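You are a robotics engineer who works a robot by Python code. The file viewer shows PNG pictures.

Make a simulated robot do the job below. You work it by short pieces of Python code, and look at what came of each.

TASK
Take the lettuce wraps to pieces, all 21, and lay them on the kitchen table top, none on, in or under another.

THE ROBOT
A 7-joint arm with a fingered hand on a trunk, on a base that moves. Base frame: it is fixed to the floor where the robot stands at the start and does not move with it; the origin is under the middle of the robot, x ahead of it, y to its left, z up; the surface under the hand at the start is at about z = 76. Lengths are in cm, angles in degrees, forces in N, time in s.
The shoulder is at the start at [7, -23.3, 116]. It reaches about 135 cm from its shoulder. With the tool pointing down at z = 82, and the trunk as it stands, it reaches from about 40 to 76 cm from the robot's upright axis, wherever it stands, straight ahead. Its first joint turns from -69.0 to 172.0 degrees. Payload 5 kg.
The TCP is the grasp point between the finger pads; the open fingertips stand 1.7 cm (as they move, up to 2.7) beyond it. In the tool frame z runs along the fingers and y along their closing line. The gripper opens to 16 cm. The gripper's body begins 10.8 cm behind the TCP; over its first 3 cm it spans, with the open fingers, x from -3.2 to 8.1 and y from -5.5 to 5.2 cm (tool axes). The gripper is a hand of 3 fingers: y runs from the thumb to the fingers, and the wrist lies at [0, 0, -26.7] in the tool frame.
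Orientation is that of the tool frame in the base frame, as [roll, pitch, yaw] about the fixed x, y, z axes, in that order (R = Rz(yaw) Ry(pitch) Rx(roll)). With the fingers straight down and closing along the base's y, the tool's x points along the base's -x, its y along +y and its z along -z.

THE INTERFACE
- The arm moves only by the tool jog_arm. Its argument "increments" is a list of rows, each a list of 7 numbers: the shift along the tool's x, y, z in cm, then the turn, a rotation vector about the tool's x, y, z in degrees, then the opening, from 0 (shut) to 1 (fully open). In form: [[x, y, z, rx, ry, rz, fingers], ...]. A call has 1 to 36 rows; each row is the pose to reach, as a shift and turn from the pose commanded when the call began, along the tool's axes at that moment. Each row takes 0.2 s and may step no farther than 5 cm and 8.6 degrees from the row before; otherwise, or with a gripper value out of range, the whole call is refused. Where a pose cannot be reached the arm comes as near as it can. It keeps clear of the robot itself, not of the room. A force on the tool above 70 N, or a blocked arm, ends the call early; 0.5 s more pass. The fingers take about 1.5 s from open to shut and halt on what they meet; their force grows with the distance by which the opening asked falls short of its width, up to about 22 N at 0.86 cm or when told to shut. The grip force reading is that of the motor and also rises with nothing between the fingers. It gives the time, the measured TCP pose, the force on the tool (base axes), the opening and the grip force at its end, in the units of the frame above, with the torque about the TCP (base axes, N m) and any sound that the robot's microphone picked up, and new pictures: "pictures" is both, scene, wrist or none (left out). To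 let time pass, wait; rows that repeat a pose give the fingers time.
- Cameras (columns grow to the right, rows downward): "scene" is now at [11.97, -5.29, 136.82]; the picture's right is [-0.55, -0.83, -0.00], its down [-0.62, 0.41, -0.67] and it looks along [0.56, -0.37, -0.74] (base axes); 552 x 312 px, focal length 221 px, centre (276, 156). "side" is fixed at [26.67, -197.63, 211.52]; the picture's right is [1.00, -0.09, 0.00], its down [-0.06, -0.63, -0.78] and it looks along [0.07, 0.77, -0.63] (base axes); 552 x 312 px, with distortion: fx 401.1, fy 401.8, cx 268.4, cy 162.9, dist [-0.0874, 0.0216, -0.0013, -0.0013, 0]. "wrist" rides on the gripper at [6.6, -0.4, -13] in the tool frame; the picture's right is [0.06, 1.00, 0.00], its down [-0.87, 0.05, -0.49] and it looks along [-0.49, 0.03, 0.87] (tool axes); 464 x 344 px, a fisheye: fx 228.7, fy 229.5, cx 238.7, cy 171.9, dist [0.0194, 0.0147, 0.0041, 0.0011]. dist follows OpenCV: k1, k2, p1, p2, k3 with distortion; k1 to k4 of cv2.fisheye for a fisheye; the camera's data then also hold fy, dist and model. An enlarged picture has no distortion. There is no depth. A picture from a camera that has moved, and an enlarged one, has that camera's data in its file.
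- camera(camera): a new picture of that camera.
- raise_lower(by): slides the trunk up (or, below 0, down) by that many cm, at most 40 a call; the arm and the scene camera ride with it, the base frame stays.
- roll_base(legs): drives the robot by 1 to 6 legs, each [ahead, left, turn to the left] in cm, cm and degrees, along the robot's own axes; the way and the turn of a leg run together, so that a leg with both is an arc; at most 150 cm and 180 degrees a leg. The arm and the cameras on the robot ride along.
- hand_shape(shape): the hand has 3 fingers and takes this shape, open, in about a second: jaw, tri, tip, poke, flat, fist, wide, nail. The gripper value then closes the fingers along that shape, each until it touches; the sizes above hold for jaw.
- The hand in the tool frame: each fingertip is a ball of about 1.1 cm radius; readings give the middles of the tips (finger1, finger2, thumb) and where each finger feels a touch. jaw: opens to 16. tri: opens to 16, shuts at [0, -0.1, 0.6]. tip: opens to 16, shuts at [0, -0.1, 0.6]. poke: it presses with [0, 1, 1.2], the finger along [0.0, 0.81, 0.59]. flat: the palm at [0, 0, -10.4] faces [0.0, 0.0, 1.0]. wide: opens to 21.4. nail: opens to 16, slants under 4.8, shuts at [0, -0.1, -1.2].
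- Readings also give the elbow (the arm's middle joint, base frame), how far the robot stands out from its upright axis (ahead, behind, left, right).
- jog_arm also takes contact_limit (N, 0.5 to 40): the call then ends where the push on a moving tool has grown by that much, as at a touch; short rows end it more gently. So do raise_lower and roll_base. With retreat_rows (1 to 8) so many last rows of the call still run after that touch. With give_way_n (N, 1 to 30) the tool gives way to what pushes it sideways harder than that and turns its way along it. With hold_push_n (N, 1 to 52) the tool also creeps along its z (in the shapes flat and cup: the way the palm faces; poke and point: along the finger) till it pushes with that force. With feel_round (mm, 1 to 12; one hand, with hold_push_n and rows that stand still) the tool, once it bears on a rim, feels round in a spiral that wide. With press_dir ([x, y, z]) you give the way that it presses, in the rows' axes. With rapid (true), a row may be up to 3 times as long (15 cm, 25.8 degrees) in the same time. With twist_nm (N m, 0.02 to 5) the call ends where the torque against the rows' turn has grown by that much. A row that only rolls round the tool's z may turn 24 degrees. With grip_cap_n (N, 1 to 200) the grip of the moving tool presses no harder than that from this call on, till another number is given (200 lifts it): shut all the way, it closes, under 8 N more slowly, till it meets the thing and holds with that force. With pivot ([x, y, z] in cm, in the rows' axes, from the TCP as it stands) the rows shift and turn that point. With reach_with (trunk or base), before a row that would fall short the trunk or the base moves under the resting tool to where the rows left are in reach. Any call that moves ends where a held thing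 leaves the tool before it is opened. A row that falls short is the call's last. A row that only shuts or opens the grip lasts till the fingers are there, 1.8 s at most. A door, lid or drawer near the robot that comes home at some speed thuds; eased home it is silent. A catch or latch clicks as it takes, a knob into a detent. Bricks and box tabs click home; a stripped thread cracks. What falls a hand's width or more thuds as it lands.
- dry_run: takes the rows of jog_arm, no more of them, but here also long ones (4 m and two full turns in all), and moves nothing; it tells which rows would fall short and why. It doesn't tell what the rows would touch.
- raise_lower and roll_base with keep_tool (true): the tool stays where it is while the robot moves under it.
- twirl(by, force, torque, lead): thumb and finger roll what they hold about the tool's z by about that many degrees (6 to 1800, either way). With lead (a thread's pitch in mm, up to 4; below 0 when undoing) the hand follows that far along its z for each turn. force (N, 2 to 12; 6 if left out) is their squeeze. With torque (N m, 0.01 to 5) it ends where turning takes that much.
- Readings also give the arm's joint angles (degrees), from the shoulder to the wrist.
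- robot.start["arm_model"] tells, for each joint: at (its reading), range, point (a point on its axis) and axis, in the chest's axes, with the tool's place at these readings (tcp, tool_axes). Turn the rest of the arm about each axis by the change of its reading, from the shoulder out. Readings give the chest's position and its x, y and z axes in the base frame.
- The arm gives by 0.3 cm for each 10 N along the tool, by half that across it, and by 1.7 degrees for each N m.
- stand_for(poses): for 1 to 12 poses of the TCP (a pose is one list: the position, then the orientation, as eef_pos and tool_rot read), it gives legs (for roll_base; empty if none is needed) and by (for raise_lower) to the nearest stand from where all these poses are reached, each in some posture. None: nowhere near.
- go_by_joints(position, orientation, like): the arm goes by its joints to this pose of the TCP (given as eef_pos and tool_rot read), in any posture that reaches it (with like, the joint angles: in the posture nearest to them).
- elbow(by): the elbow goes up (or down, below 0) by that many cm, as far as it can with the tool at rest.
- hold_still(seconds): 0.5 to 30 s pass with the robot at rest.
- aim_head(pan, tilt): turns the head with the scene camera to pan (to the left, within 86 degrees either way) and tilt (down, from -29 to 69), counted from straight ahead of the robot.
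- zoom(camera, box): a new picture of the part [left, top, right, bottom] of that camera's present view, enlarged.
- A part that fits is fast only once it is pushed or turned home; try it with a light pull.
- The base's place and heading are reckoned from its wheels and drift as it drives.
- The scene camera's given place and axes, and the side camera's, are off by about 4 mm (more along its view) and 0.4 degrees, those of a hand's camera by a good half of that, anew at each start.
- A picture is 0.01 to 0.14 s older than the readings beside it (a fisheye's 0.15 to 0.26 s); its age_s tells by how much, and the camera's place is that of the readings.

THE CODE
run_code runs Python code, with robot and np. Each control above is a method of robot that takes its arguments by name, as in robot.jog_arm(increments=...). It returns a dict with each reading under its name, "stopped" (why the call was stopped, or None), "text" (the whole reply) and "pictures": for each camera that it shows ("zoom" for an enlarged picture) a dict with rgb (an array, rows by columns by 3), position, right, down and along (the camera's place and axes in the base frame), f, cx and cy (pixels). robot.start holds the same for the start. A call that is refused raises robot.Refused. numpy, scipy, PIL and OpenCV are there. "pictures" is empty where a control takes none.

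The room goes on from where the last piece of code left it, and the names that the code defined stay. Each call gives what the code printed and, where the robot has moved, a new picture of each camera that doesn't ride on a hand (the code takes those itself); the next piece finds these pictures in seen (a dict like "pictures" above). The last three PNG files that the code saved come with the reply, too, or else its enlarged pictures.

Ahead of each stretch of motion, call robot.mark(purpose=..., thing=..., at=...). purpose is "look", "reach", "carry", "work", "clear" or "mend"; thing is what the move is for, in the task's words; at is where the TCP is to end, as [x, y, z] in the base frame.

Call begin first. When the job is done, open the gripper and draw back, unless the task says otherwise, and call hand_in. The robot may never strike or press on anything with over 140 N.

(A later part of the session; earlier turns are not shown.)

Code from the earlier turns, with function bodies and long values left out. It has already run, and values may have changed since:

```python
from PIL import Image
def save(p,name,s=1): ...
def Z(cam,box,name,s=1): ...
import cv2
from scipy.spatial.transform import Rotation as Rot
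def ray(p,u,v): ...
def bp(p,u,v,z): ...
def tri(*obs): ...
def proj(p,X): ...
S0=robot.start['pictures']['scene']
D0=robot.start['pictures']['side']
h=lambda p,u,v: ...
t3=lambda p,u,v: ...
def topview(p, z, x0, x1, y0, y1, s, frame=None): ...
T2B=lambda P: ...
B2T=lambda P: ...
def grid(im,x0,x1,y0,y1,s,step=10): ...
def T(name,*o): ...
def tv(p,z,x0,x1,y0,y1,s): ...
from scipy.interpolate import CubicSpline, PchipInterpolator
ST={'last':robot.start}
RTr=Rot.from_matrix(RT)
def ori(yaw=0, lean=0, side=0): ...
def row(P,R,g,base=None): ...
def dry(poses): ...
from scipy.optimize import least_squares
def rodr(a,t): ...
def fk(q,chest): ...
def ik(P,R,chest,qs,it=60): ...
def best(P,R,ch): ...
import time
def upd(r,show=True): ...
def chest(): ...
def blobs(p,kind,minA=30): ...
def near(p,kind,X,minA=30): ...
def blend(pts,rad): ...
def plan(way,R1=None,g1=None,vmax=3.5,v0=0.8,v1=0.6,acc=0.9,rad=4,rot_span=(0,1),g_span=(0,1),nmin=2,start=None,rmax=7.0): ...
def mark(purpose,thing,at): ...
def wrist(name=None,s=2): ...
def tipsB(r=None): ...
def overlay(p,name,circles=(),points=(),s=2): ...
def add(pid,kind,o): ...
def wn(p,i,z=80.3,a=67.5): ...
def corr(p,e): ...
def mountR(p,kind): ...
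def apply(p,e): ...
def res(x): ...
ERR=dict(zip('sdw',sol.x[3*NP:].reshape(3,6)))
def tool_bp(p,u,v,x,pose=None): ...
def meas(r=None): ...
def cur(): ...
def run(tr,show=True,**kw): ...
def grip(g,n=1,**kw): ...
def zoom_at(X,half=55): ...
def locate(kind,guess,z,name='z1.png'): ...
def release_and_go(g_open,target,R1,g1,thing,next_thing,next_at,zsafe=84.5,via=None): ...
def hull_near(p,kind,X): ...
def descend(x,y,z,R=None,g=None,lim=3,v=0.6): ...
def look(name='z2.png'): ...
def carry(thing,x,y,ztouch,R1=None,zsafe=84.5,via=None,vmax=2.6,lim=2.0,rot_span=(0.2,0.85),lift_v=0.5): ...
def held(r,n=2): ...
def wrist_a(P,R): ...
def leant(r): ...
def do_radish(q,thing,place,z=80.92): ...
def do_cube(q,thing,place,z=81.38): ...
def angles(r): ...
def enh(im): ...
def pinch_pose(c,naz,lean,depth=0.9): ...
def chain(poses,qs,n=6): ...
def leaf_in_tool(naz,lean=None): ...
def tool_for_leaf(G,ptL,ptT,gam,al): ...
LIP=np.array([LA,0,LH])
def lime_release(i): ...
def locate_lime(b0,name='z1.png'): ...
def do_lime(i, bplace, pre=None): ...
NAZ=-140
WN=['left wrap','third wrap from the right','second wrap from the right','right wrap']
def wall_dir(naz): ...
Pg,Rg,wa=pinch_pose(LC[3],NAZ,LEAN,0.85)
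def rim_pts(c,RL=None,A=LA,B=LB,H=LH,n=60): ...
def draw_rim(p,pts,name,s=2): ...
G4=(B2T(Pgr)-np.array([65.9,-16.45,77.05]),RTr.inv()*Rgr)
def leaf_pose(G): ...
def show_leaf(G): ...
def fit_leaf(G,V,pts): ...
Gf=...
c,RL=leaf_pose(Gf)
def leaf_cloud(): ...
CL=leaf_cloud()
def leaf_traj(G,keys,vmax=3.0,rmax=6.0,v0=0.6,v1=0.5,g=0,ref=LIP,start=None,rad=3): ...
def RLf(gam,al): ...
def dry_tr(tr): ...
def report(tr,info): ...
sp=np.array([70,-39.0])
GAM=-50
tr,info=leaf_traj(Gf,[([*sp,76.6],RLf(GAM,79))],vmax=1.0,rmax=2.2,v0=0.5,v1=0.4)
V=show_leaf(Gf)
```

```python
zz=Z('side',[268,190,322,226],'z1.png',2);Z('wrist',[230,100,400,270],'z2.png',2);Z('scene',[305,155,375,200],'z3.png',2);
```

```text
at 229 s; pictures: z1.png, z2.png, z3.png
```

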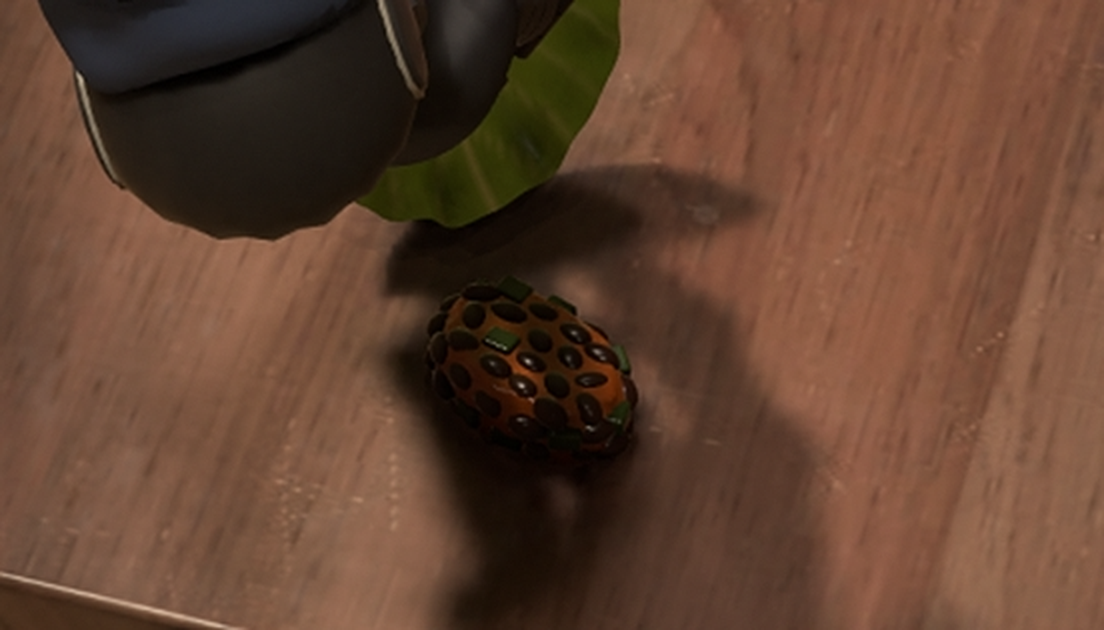

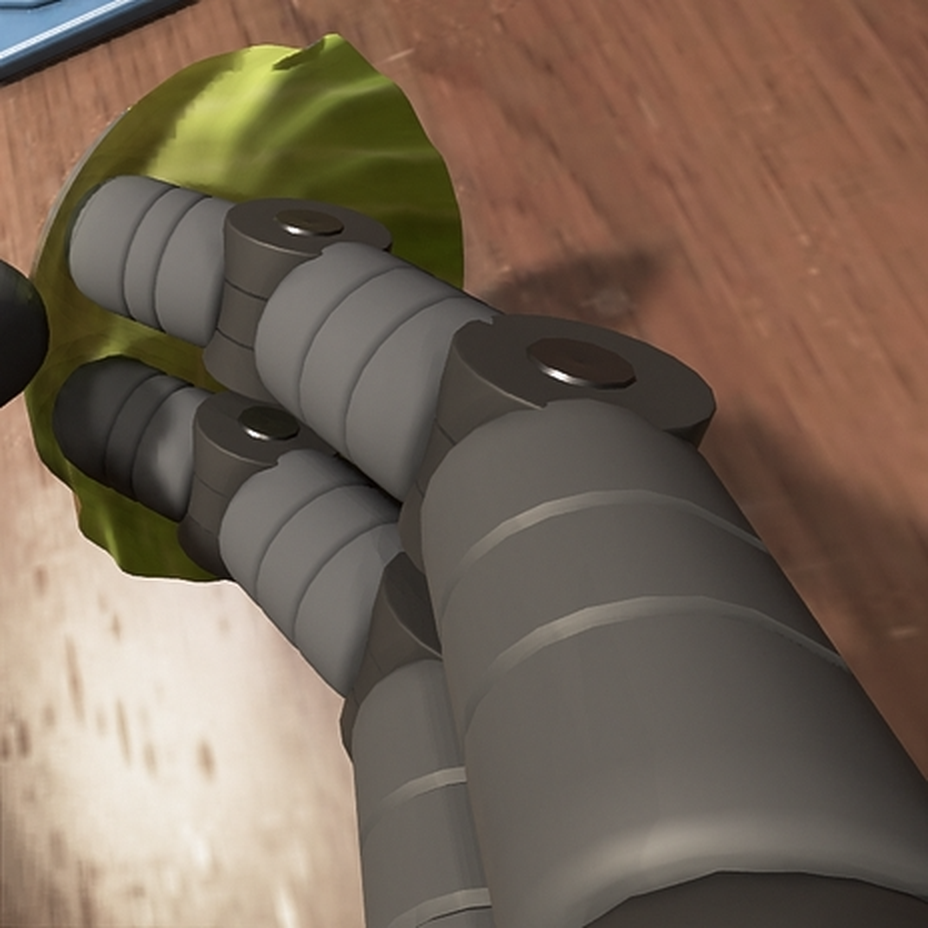

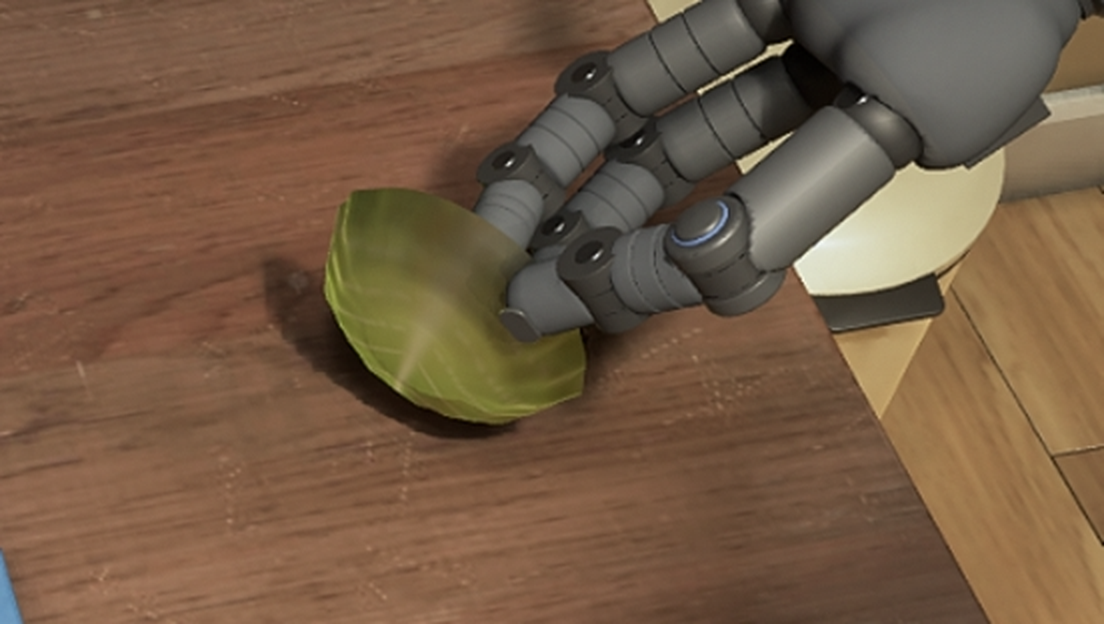

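```python
F4=B2T(bp(*h(apply(zz,ERR['d']),535,372),77.1));print('filling',F4)
ORI=np.zeros(3)
def lay_leaf(G,x,y,gam,thing,mid,vmax=3.0):
    mark('carry',thing,B2T(T2B(tool_for_leaf(G,ORI,[x,y,76.1],gam,0)[0])))
    tr,info=leaf_traj(G,mid+[([x,y,76.9],RLf(gam,0))],ref=ORI,vmax=vmax,rmax=7.0);report(tr,info);return tr
tr=lay_leaf(Gf,75,-29.7,-3,'lettuce leaf of the right wrap',[([70,-33,82.5],RLf(-32,45)),([74.8,-29.8,79.0],RLf(-6,5))])
r=run(tr)
if not r['stopped']:
    p=B2T(cur()[0]);r=run(plan([p+[0,0,-1.5]],vmax=0.25,v0=0.25,v1=0.25),contact_limit=1.8)
print(leaf_pose(Gf)[0]);time.sleep(0.3);V=show_leaf(Gf)
```

```text
filling [ 73.73 -44.18  77.1 ]
17 rows every row is in reach
lowest [np.float64(76.6), np.float64(76.9), np.float64(77.4), np.float64(78.0), np.float64(78.6), np.float64(79.1), np.float64(79.5), np.float64(79.8), np.float64(79.9), np.float64(79.9), np.float64(79.8), np.float64(79.5), np.float64(79.1), np.float64(78.8), np.float64(78.2), np.float64(77.4), np.float64(76.9)]
leftmost b [np.float64(-33.5), np.float64(-33.1), np.float64(-32.6), np.float64(-31.9), np.float64(-31.1), np.float64(-30.2), np.float64(-29.3), np.float64(-28.5), np.float64(-27.6), np.float64(-26.9), np.float64(-26.2), np.float64(-25.6), np.float64(-25.2), np.float64(-25.0), np.float64(-24.9), np.float64(-24.9), np.float64(-24.9)]
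t 232.8 T [ 69.54 -32.26  80.02] rot [144.8, -1.0, 108.5] F [1.5, -0.7, -0.7] w 0.23 gf 12.1 stop None
   q [37.9, 88.4, -95.3, 112.5, 1.1, -13.0, 74.7] tips [[1.5, 1.23, 0.61], [-1.49, 1.17, 0.71], [0.03, -1.14, 0.5]] {'touch': [[1.61, 0.41, 0.52], [-1.8, 0.49, 0.55], [-0.14, -0.15, 0.54]], "joints allow a turn about the tool's z of": [90.0, -240.0]}
t 234.6 T [ 69.55 -32.26  78.5 ] rot [144.7, -1.0, 108.5] F [0.7, -1.0, -0.2] w 0.34 gf 11.7 stop None
   q [37.1, 87.1, -95.6, 110.9, 2.2, -12.7, 74.5] tips [[1.5, 1.23, 0.61], [-1.49, 1.17, 0.71], [-0.05, -1.19, 0.47]] {'touch': [[1.71, 0.4, 0.65], [-1.83, 0.39, 0.5], [-0.2, -0.29, 0.57]], "joints allow a turn about the tool's z of": [90.0, -240.0]}
[ 74.95 -29.8   75.48]
at 235 s; pictures: scene, side, z1.png, z2.png, z3.png
```

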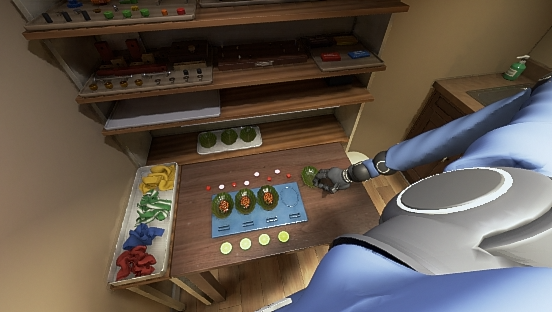

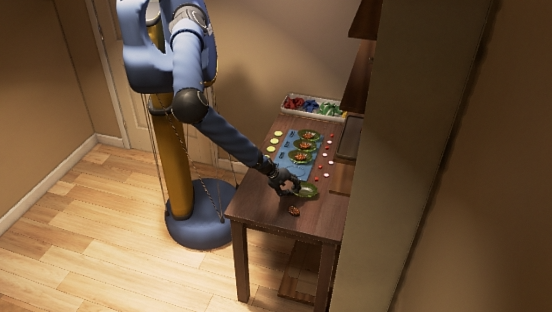

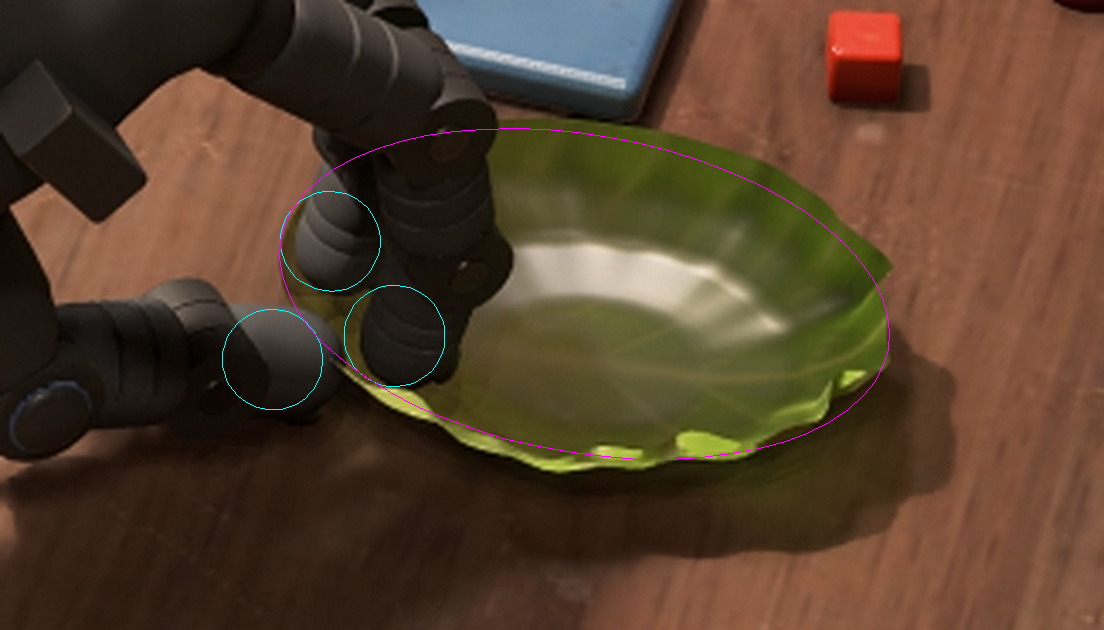

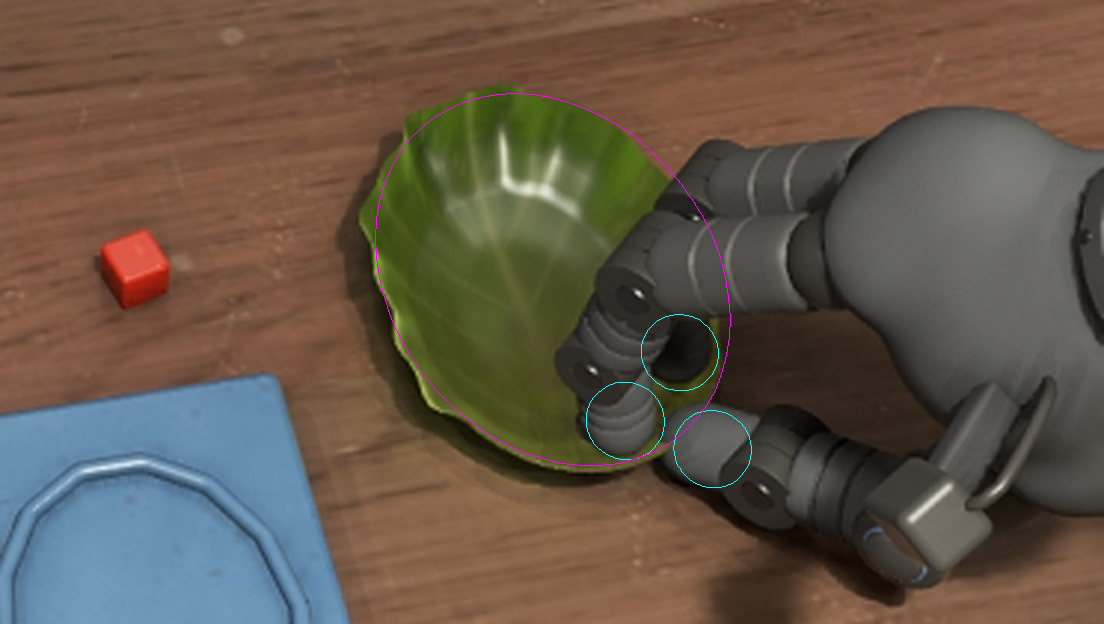

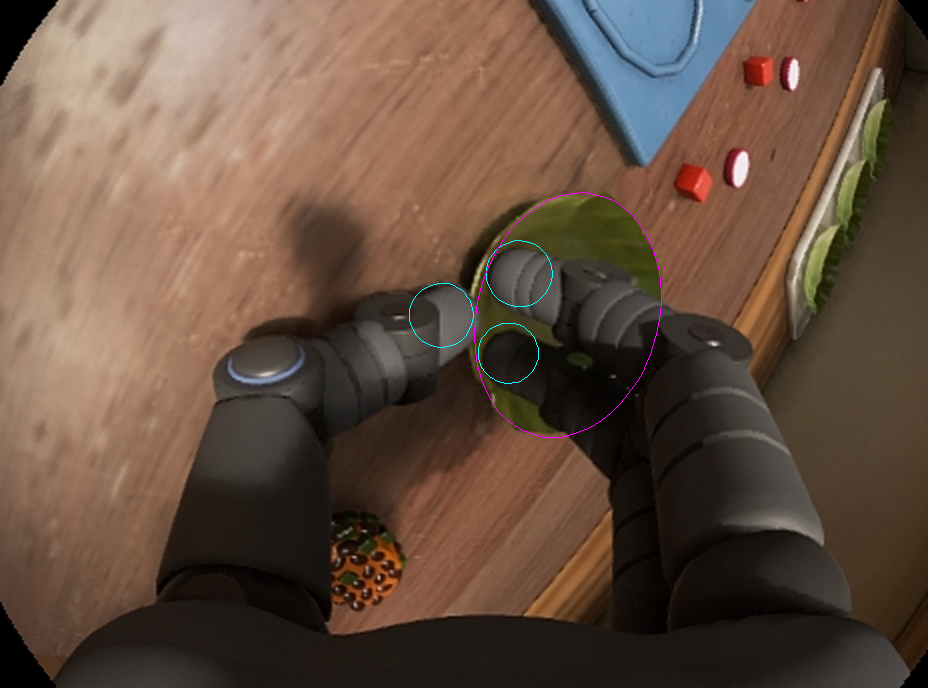

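```python
p=B2T(cur()[0]);r=run(plan([p+[0,0,-0.6]],vmax=0.2,v0=0.2,v1=0.2),contact_limit=1.5)
print(leaf_pose(Gf)[0]);time.sleep(0.3);V=show_leaf(Gf)
```

```text
t 235.5 T [ 69.43 -32.19  78.4 ] rot [144.7, -1.0, 108.5] F [-0.5, 0.2, 0.2] w 0.32 gf 12.0 stop stopped in row 2: the force on the tool changed by as much as was asked; the commanded pose now lies on the row's line, as far along as the tool got
   q [37.0, 87.1, -95.6, 110.9, 2.3, -12.7, 74.4] tips [[1.51, 1.15, 0.45], [-1.49, 1.17, 0.71], [-0.05, -1.19, 0.47]] {'touch': [[1.7, 0.4, 0.55], [-1.77, 0.42, 0.44], [-0.21, -0.25, 0.47]], "joints allow a turn about the tool's z of": [90.0, -240.0], 'stopped in row 2': "the force on the tool changed by as much as was asked; the commanded pose now lies on the row's line, as far along as the tool got"}
[ 74.82 -29.74  75.38]
at 236 s; pictures: scene, side, z1.png, z2.png, z3.png
```

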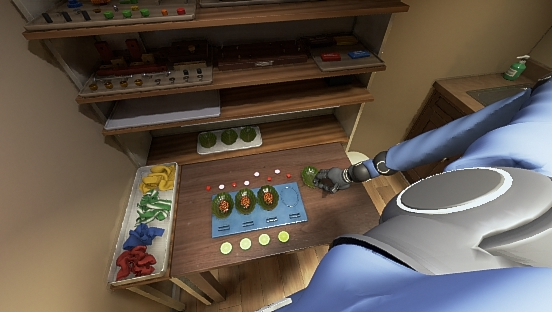

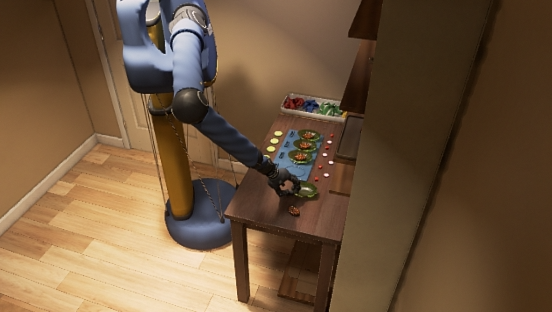

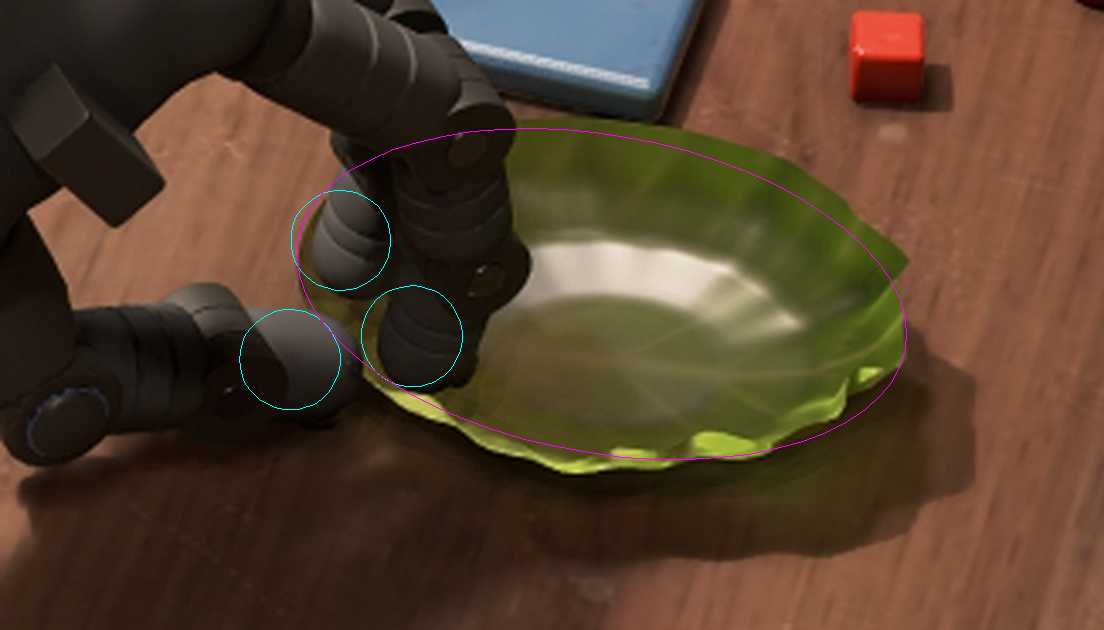

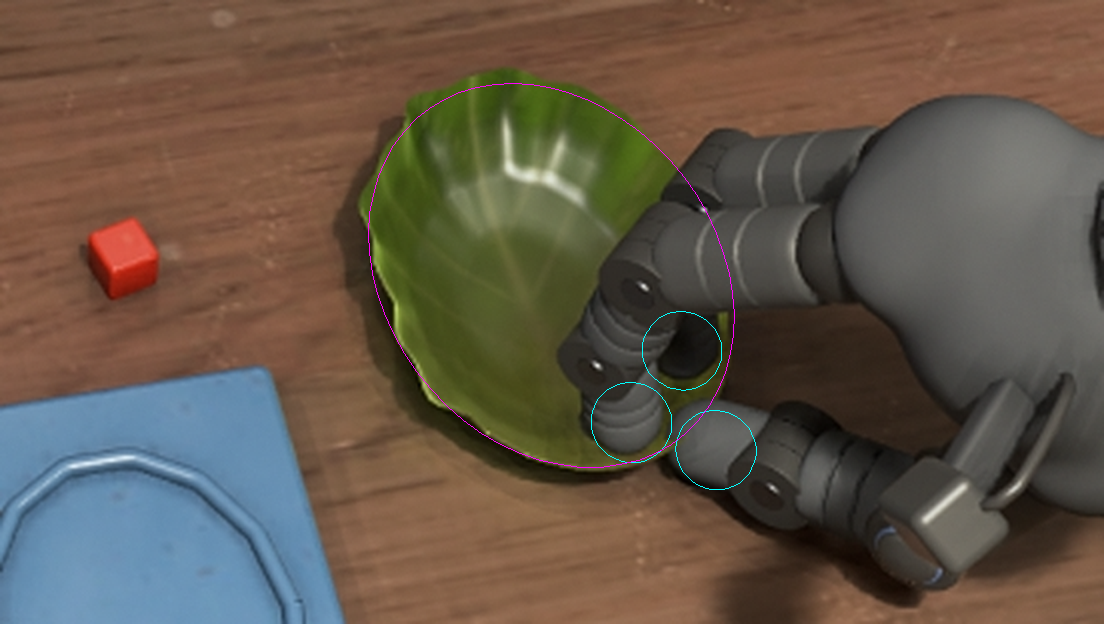

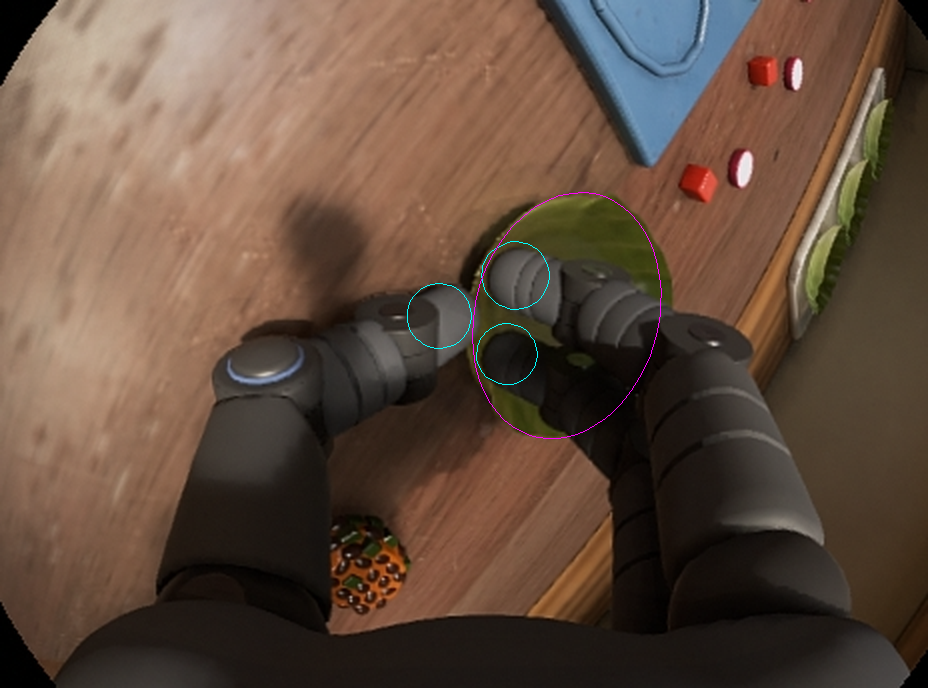

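```python
LC=[np.array(c) for c in ([65.8,14.45,77.05],[65.95,4.2,77.05],[65.95,-6.1,77.05])]
OFF=np.array([-5.15,-2.5,2.86]);WD=wall_dir(NAZ)
def leaf_release(G,thing):
    P0,R0=cur();p=B2T(P0);d=(RTr.inv()*R0).apply([0,0,-1]);mark('clear',thing,p+3.5*d)
    run([(P0+[0,0,0.15],R0,0.06),(P0+[0,0,0.3],R0,0.095),(P0+[0,0,0.3],R0,0.095)],show=False)
    return p+[0,0,0.3]+d*3.3
def to_leaf(i,e,via=None):
    Pg=LC[i]+OFF;Ppre=Pg+WD*3.6;mark('reach','lettuce leaf of the '+WN[i],Pg)
    way=[e,[e[0]-1.0,e[1]-0.5,85.5]]+(via or [])+[[Ppre[0]-1.2,Ppre[1]-1.0,85.3],Ppre]
    tr=plan(way,Rg,0.10,vmax=3.5,v0=0.5,rad=3,rot_span=(0.2,0.9));print(len(tr),dry_tr(tr))
    r=run(tr);time.sleep(0.4);return r
def rim_support(i,name='z1.png'):
    X=T2B(LC[i]+[-5.3,-2.6,3.0]);p=zoom_at(X,60)
    nv=np.array([np.cos(np.radians(NAZ)),np.sin(np.radians(NAZ)),0]);tv_=np.array([-nv[1],nv[0],0])
    im=cv2.GaussianBlur(np.asarray(p['rgb']).astype(np.float32),(5,5),0);base=LC[i]+[-5.3,-2.6,3.0];vals=[];vis=np.asarray(p['rgb']).astype(np.uint8).copy()
    for t in np.arange(-1.0,1.01,0.25):
        ss=np.arange(-0.5,1.3,0.02);P=base+t*tv_+ss[:,None]*nv;uv=proj(p,T2B(P));c=im[np.clip(uv[:,1].round().astype(int),0,463),np.clip(uv[:,0].round().astype(int),0,463)]
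        g=(c[:,1]>1.5*c[:,2])&(c[:,1]>0.8*c[:,0])
        if g.any():
            k=np.nonzero(g)[0].max();vals.append(P[k]@nv+t*t/(2*4.8));cv2.circle(vis,tuple(uv[k].round().astype(int)),2,(255,0,255),-1)
    Image.fromarray(vis).resize((696,696)).save(name)
    s=np.median(vals);d=(s-0.55)-(LC[i]+OFF)@nv;print('rim',np.round(vals,2),'shift along n',round(d,2));return d*nv
e=leaf_release(Gf,'lettuce leaf of the right wrap')
r=to_leaf(2,e)
sh=rim_support(2)
draw_rim(wrist(),rim_pts(LC[2],None,6.55,4.85),'z2.png')
Z('side',[270,165,335,225],'z3.png',2);
```

```text
13 every row is in reach
t 239.6 T [59.54 -9.65 82.96] rot [153.9, -0.3, 106.8] F [0.9, 0.9, 0.0] w 1.65 gf 0.1 stop None
   q [43.2, 72.5, -89.8, 129.1, -26.3, -45.9, 96.6] tips [[1.48, 1.76, 0.65], [-1.49, 1.85, 0.62], [0.02, -2.03, 0.51]] {"joints allow a turn about the tool's z of": [70.0, -270.0]}
rim [-40.82 -40.83 -40.82 -40.83 -40.78 -40.76 -40.75 -40.76] shift along n -0.3
at 240 s; pictures: scene, side, z1.png, z2.png, z3.png
```

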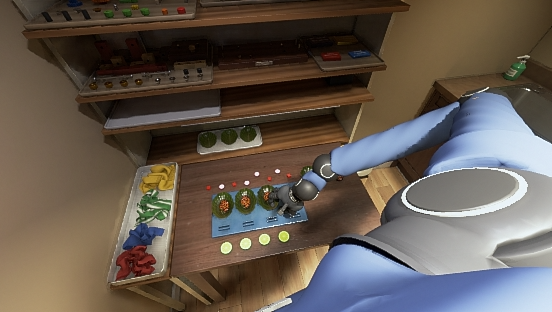

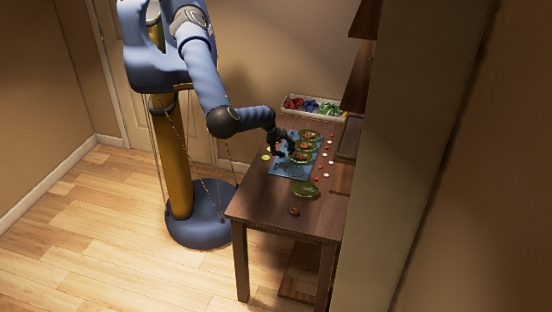

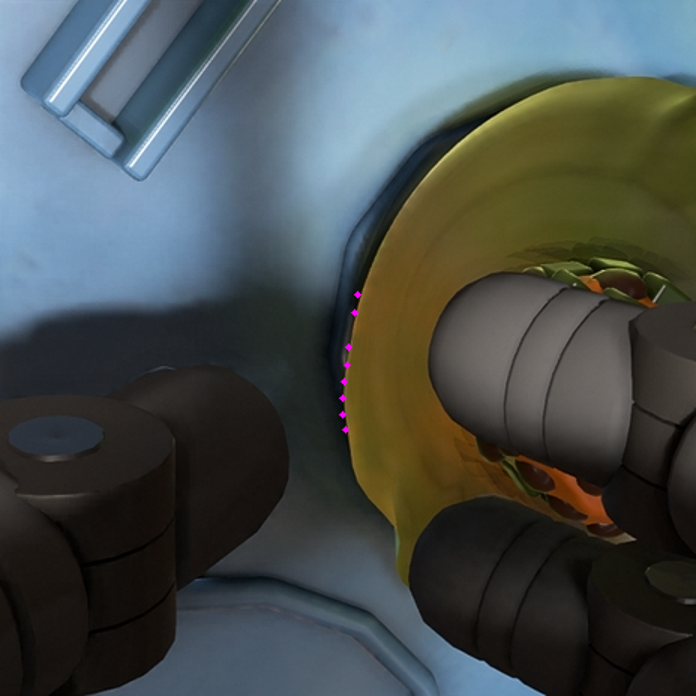

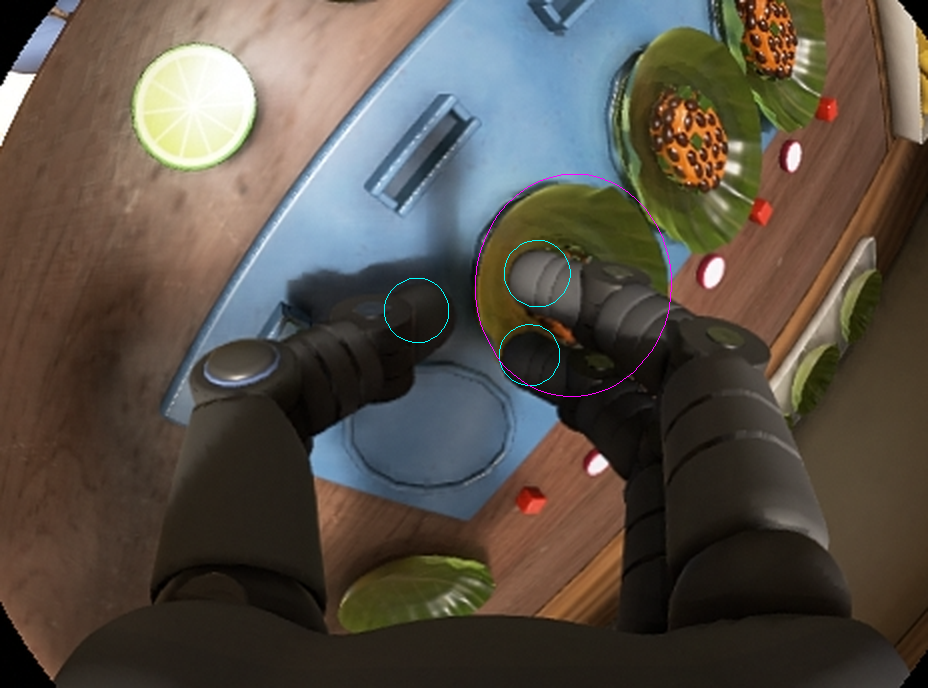

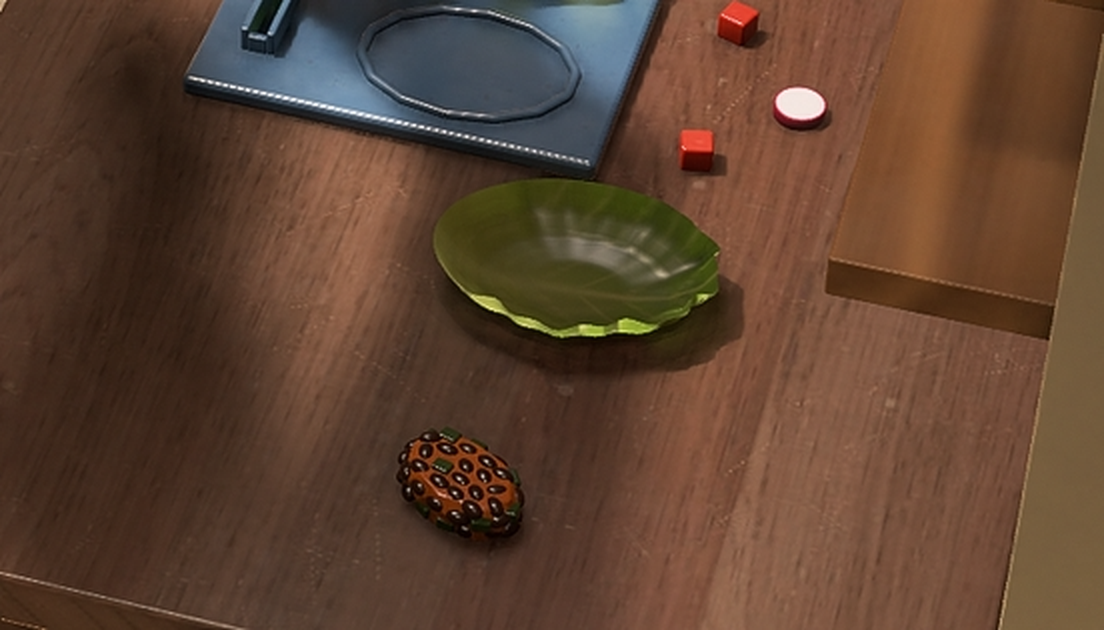

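```python
def pinch_leaf(i,sh):
    Pg2=LC[i]+OFF+sh
    r=run(plan([Pg2+WD*2.4,Pg2],vmax=0.6,v0=0.6,v1=0.35,rad=1),contact_limit=2.5)
    if r['stopped']: look('z1.png');print('!!! stopped');return None
    r=grip(0,n=2,grip_cap_n=12);angles(r)
    if not held(r,3) or r['grip_force']<8: look('z1.png');print('!!! grip');return None
    return r
def lift_leaf(i,at):
    mark('carry','lettuce leaf and filling of the '+WN[i],at);p=B2T(cur()[0])
    r=run(plan([p+[0,-0.3,5]],vmax=1.2,v0=0.3,v1=1.0,acc=0.3));time.sleep(0.3);return r
sp=np.array([61.3,-39.3])
r=pinch_leaf(2,0.6*sh)
if r:
    r=lift_leaf(2,tool_for_leaf(Gf,LIP,[*sp,76.5],GAM,64)[0]);V=show_leaf(Gf)
```

```text
t 241.6 T [61.02 -8.5  80.02] rot [153.9, -0.3, 106.8] F [-0.1, -0.5, 0.3] w 1.65 gf 0.1 stop None
   q [42.0, 69.7, -89.7, 125.1, -24.4, -45.2, 94.7] tips [[1.48, 1.76, 0.65], [-1.49, 1.85, 0.62], [0.02, -2.03, 0.51]] {"joints allow a turn about the tool's z of": [80.0, -270.0]}
t 242.8 T [61.03 -8.53 80.04] rot [153.8, -0.3, 106.8] F [0.4, -0.2, 0.5] w 0.35 gf 11.8 stop None
   q [42.0, 69.7, -89.7, 125.1, -24.3, -45.2, 94.7] tips [[1.46, 1.41, 0.62], [-1.49, 1.32, 0.61], [0.01, -1.13, 0.5]] {'mean force': [-0.04, -0.05, 0.31], 'touch': [[1.8, 0.61, 0.73], [-1.8, 0.52, 0.62], [-0.14, -0.34, 0.4]], "joints allow a turn about the tool's z of": [80.0, -270.0]}
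contact angles [7, 1, -7]
t 244.5 T [60.94 -8.88 84.88] rot [154.3, 0.0, 106.7] F [0.7, -0.2, -0.7] w 0.32 gf 12.2 stop None
   q [45.7, 71.8, -88.3, 129.5, -32.7, -45.5, 101.6] tips [[1.5, 1.38, 0.62], [-1.49, 1.32, 0.61], [-0.02, -1.08, 0.39]] {'touch': [[1.68, 0.51, 0.49], [-1.84, 0.48, 0.48], [-0.31, -0.17, 0.44]], "joints allow a turn about the tool's z of": [70.0, -270.0]}
at 244 s; pictures: scene, side, z1.png, z2.png, z3.png
```

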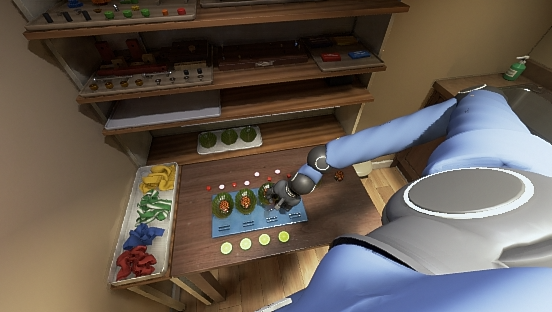

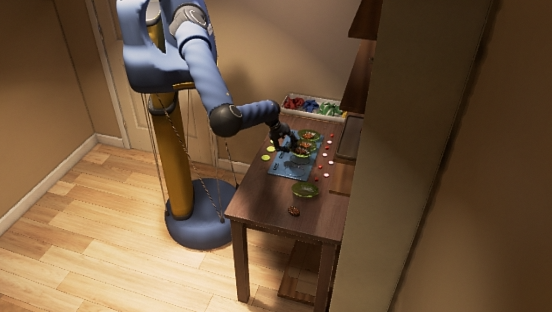

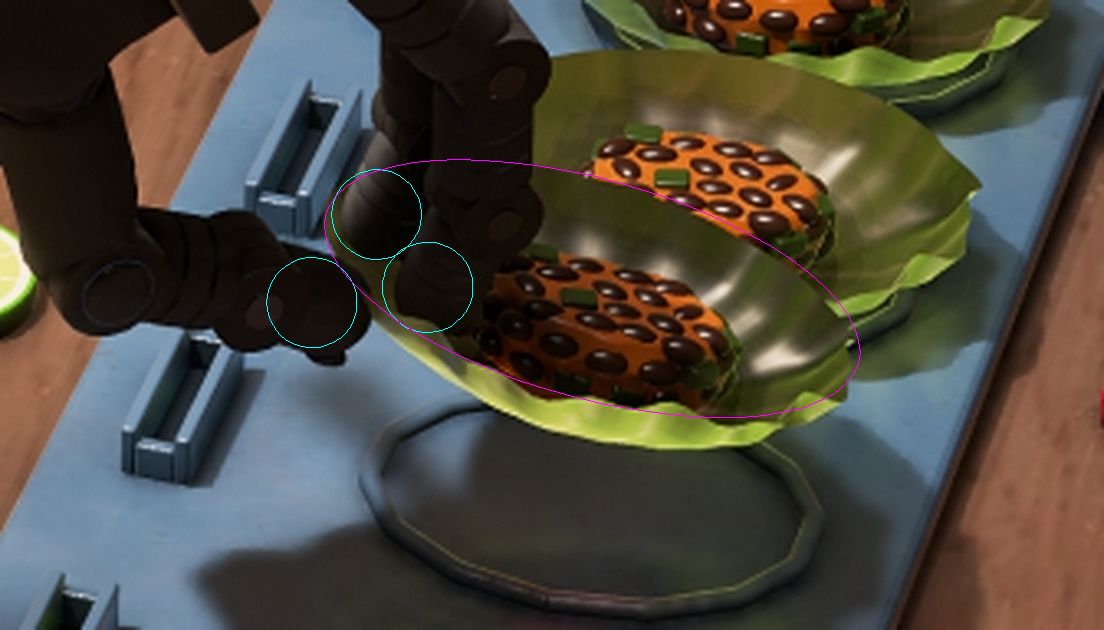

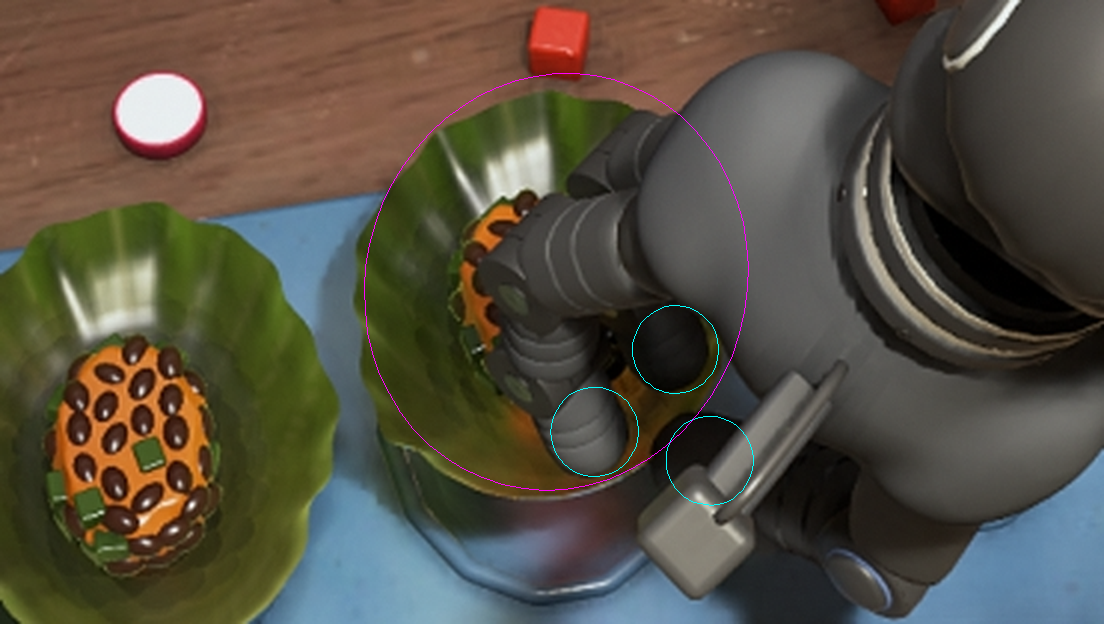

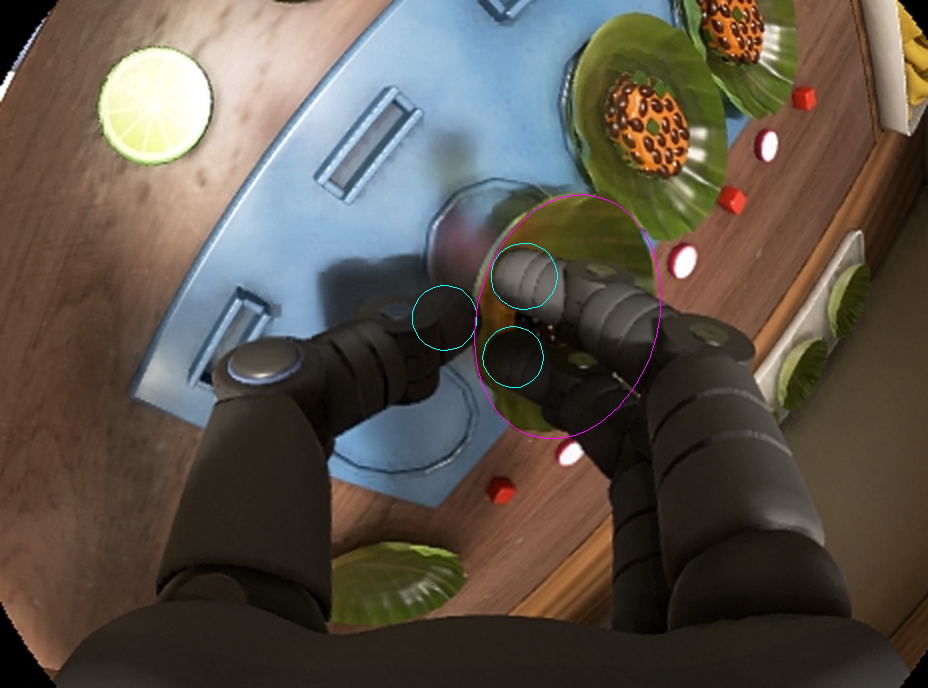

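```python
OBST={'leaf4':(74.8,-29.7,6.7,5.0,79.2),'fill4':(73.7,-44.2,3.3,3.3,78.3),'leaf2':(65.95,4.2,6.7,5.0,80.2),'leaf1':(65.8,14.45,6.7,5,80.2)}
def clear(info):
    out={}
    W=np.vstack(info)
    for k,(x,y,A,B,zt) in OBST.items():
        d=np.hypot((W[:,0]-x)/A,(W[:,1]-y)/B);dh=np.maximum(0,(d-1)*min(A,B));out[k]=round(float(np.min(np.hypot(dh,np.maximum(0,W[:,2]-zt)))),1)
    dh=np.hypot(np.maximum(0,np.abs(W[:,0]-63.6)-10.5),np.maximum(0,np.abs(W[:,1]+0.9)-20.9));out['platter']=round(float(np.min(np.hypot(dh,np.maximum(0,W[:,2]-78.4)))),1)
    return out
def report(tr,info): print(len(tr),'rows',dry_tr(tr),'lowest',round(min(W[:,2].min() for W in info),1),clear(info))
def pour_plan(sp,gam,mids):
    tr,info=leaf_traj(Gf,mids+[([*sp,79.2],RLf(gam,40)),([*sp,76.75],RLf(gam,63))],v1=1.0,vmax=3.5,rmax=6.5)
    tr2,info2=leaf_traj(Gf,[([*sp,76.45],RLf(gam,79))],vmax=1.0,rmax=2.0,v0=1.0,v1=0.4,start=tr[-1][:2])
    report(tr+tr2,info+info2);return tr,tr2
def pour(i,sp,gam,mids):
    tr,tr2=pour_plan(sp,gam,mids)
    mark('carry','filling of the '+WN[i]+', slid out of its leaf onto the table',B2T(tr2[-1][0]))
    if len(tr+tr2)<=36: r=run(tr+tr2)
    else: r=run(tr);r=run(tr2)
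    time.sleep(0.6)
    u=proj(D0,T2B([sp[0]+2,sp[1]-3,77]))[0]
    return r,Z('side',[int(u[0]-36),int(u[1]-24),int(u[0]+36),int(u[1]+20)],'z1.png',2)
mids=[([68.5,-20,84.3],RLf(-16,13))]
tr,tr2=pour_plan(sp,GAM,mids)
r,zz=pour(2,sp,GAM,mids);wrist('z2.png')
```

```text
28 rows every row is in reach lowest 76.3 {'leaf4': 4.2, 'fill4': 9.1, 'leaf2': 3.4, 'leaf1': 12.6, 'platter': 2.3}
28 rows every row is in reach lowest 76.3 {'leaf4': 4.2, 'fill4': 9.1, 'leaf2': 3.4, 'leaf1': 12.6, 'platter': 2.3}
t 250.3 T [ 57.8  -39.41  88.13] rot [-139.4, -43.5, 25.6] F [0.4, 0.1, -0.6] w 0.38 gf 12.1 stop None
   q [37.6, 94.3, -95.5, 97.9, -12.4, 50.4, 148.0] tips [[1.5, 1.38, 0.62], [-1.43, 1.23, 0.57], [0.07, -1.2, 0.5]] {'touch': [[1.73, 0.44, 0.6], [-1.81, 0.55, 0.54], [-0.28, -0.32, 0.49]], "joints allow a turn about the tool's z of": [20.0, -320.0]}
at 250 s; pictures: scene, side, z1.png, z2.png
```

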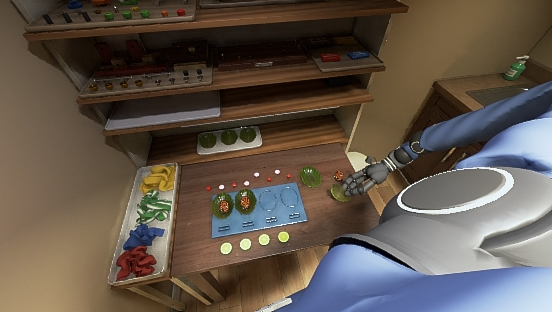

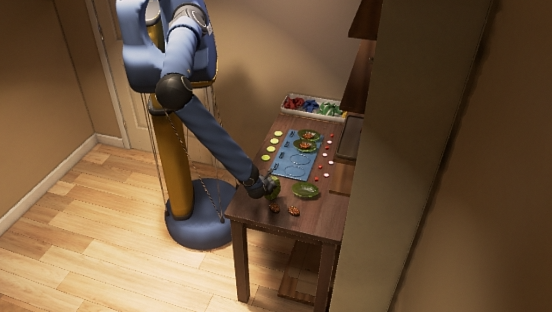

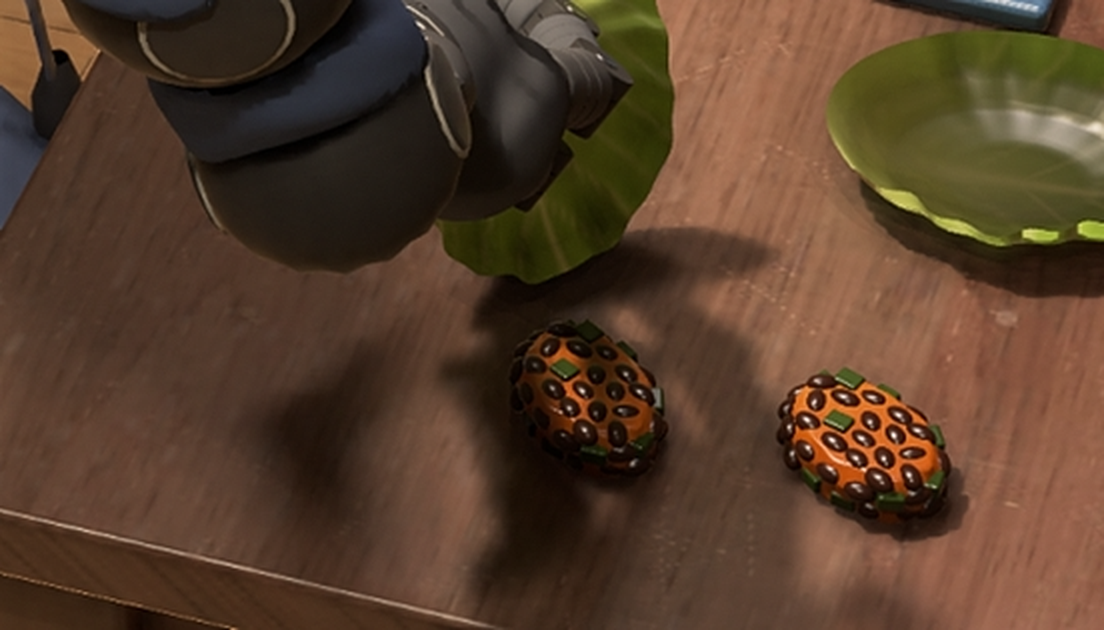

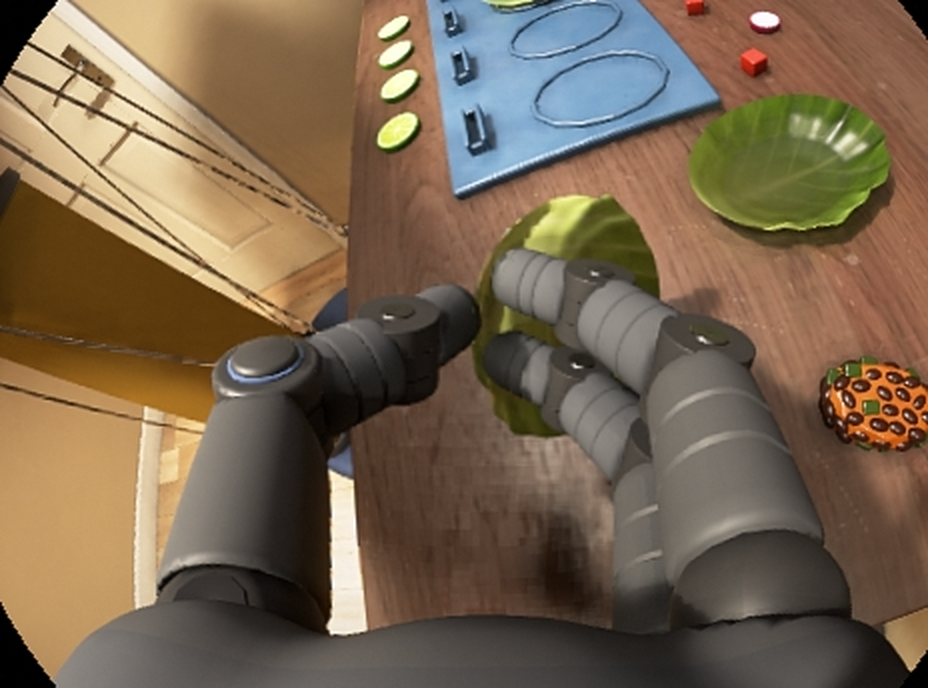

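```python
F3=B2T(bp(*h(apply(zz,ERR['d']),590,398),77.1));print('filling',F3);OBST['fill3']=(F3[0],F3[1],3.3,3.3,78.3)
def lay(i,x,y,gam,mids,vmax=3.0):
    thing='lettuce leaf of the '+WN[i]
    mark('carry',thing,tool_for_leaf(Gf,ORI,[x,y,75.4],gam,0)[0])
    tr,info=leaf_traj(Gf,mids+[([x,y,76.2],RLf(gam,0))],ref=ORI,vmax=vmax,rmax=7.0);report(tr,info)
    r=run(tr)
    if r['stopped'] or leant(r): return None
    p=B2T(cur()[0]);r=run(plan([p+[0,0,-1.3]],vmax=0.25,v0=0.25,v1=0.25),contact_limit=1.5)
    print('leaf floor',leaf_pose(Gf)[0]);return r
r=lay(2,59,-28.6,-3,[([59.3,-32.5,82.0],RLf(-32,45)),([59,-28.8,78.6],RLf(-6,5))])
if r:
    OBST['leaf3']=(59,-28.6,6.7,5.0,79.2)
    e=leaf_release(Gf,'lettuce leaf of the '+WN[2])
    r=to_leaf(1,e);sh=rim_support(1)
    draw_rim(wrist(),rim_pts(LC[1],None,6.55,4.85),'z2.png')
    Z('side',[240,165,330,225],'z3.png',2);
```

```text
filling [ 64.52 -44.82  77.1 ]
18 rows every row is in reach lowest 76.2 {'leaf4': 1.9, 'fill4': 8.5, 'leaf2': 23.4, 'leaf1': 33.5, 'fill3': 2.7, 'platter': 2.1}
t 254.4 T [ 53.55 -30.98  79.28] rot [144.6, -0.9, 108.2] F [0.7, 1.0, 0.2] w 0.37 gf 12.3 stop None
   q [25.5, 89.6, -101.2, 123.2, 20.6, -20.8, 63.9] tips [[1.58, 1.2, 0.59], [-1.53, 1.16, 0.51], [0.07, -1.2, 0.5]] {'touch': [[1.73, 0.31, 0.62], [-1.8, 0.38, 0.49], [-0.19, -0.32, 0.46]], "joints allow a turn about the tool's z of": [100.0, -230.0]}
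t 256.0 T [ 53.61 -30.99  78.45] rot [144.6, -1.0, 108.2] F [0.1, 1.0, 1.4] w 0.38 gf 12.2 stop stopped in row 6: the force on the tool changed by as much as was asked; the commanded pose now lies on the row's line, as far along as the tool got
   q [25.1, 88.7, -101.2, 122.2, 21.1, -20.8, 63.9] tips [[1.58, 1.2, 0.59], [-1.53, 1.16, 0.51], [0.07, -1.2, 0.5]] {'touch': [[1.69, 0.41, 0.67], [-1.78, 0.4, 0.48], [-0.18, -0.33, 0.59]], "joints allow a turn about the tool's z of": [100.0, -230.0], 'stopped in row 6': "the force on the tool changed by as much as was asked; the commanded pose now lies on the row's line, as far along as the tool got"}
leaf floor [ 59.03 -28.56  75.44]
16 every row is in reach
t 260.7 T [59.29  0.24 82.77] rot [154.0, 0.0, 106.7] F [-0.6, -0.2, 0.6] w 1.62 gf 0.0 stop None
   q [44.9, 60.4, -86.9, 126.9, -39.1, -52.8, 109.0] tips [[1.53, 1.83, 0.61], [-1.55, 1.78, 0.53], [-0.03, -2.0, 0.5]] {"joints allow a turn about the tool's z of": [60.0, -290.0]}
rim [-47.14 -47.17 -47.16 -47.16 -47.15 -47.12 -47.12 -47.15 -47.14] shift along n -0.03
at 261 s; pictures: scene, side, z1.png, z2.png, z3.png
```

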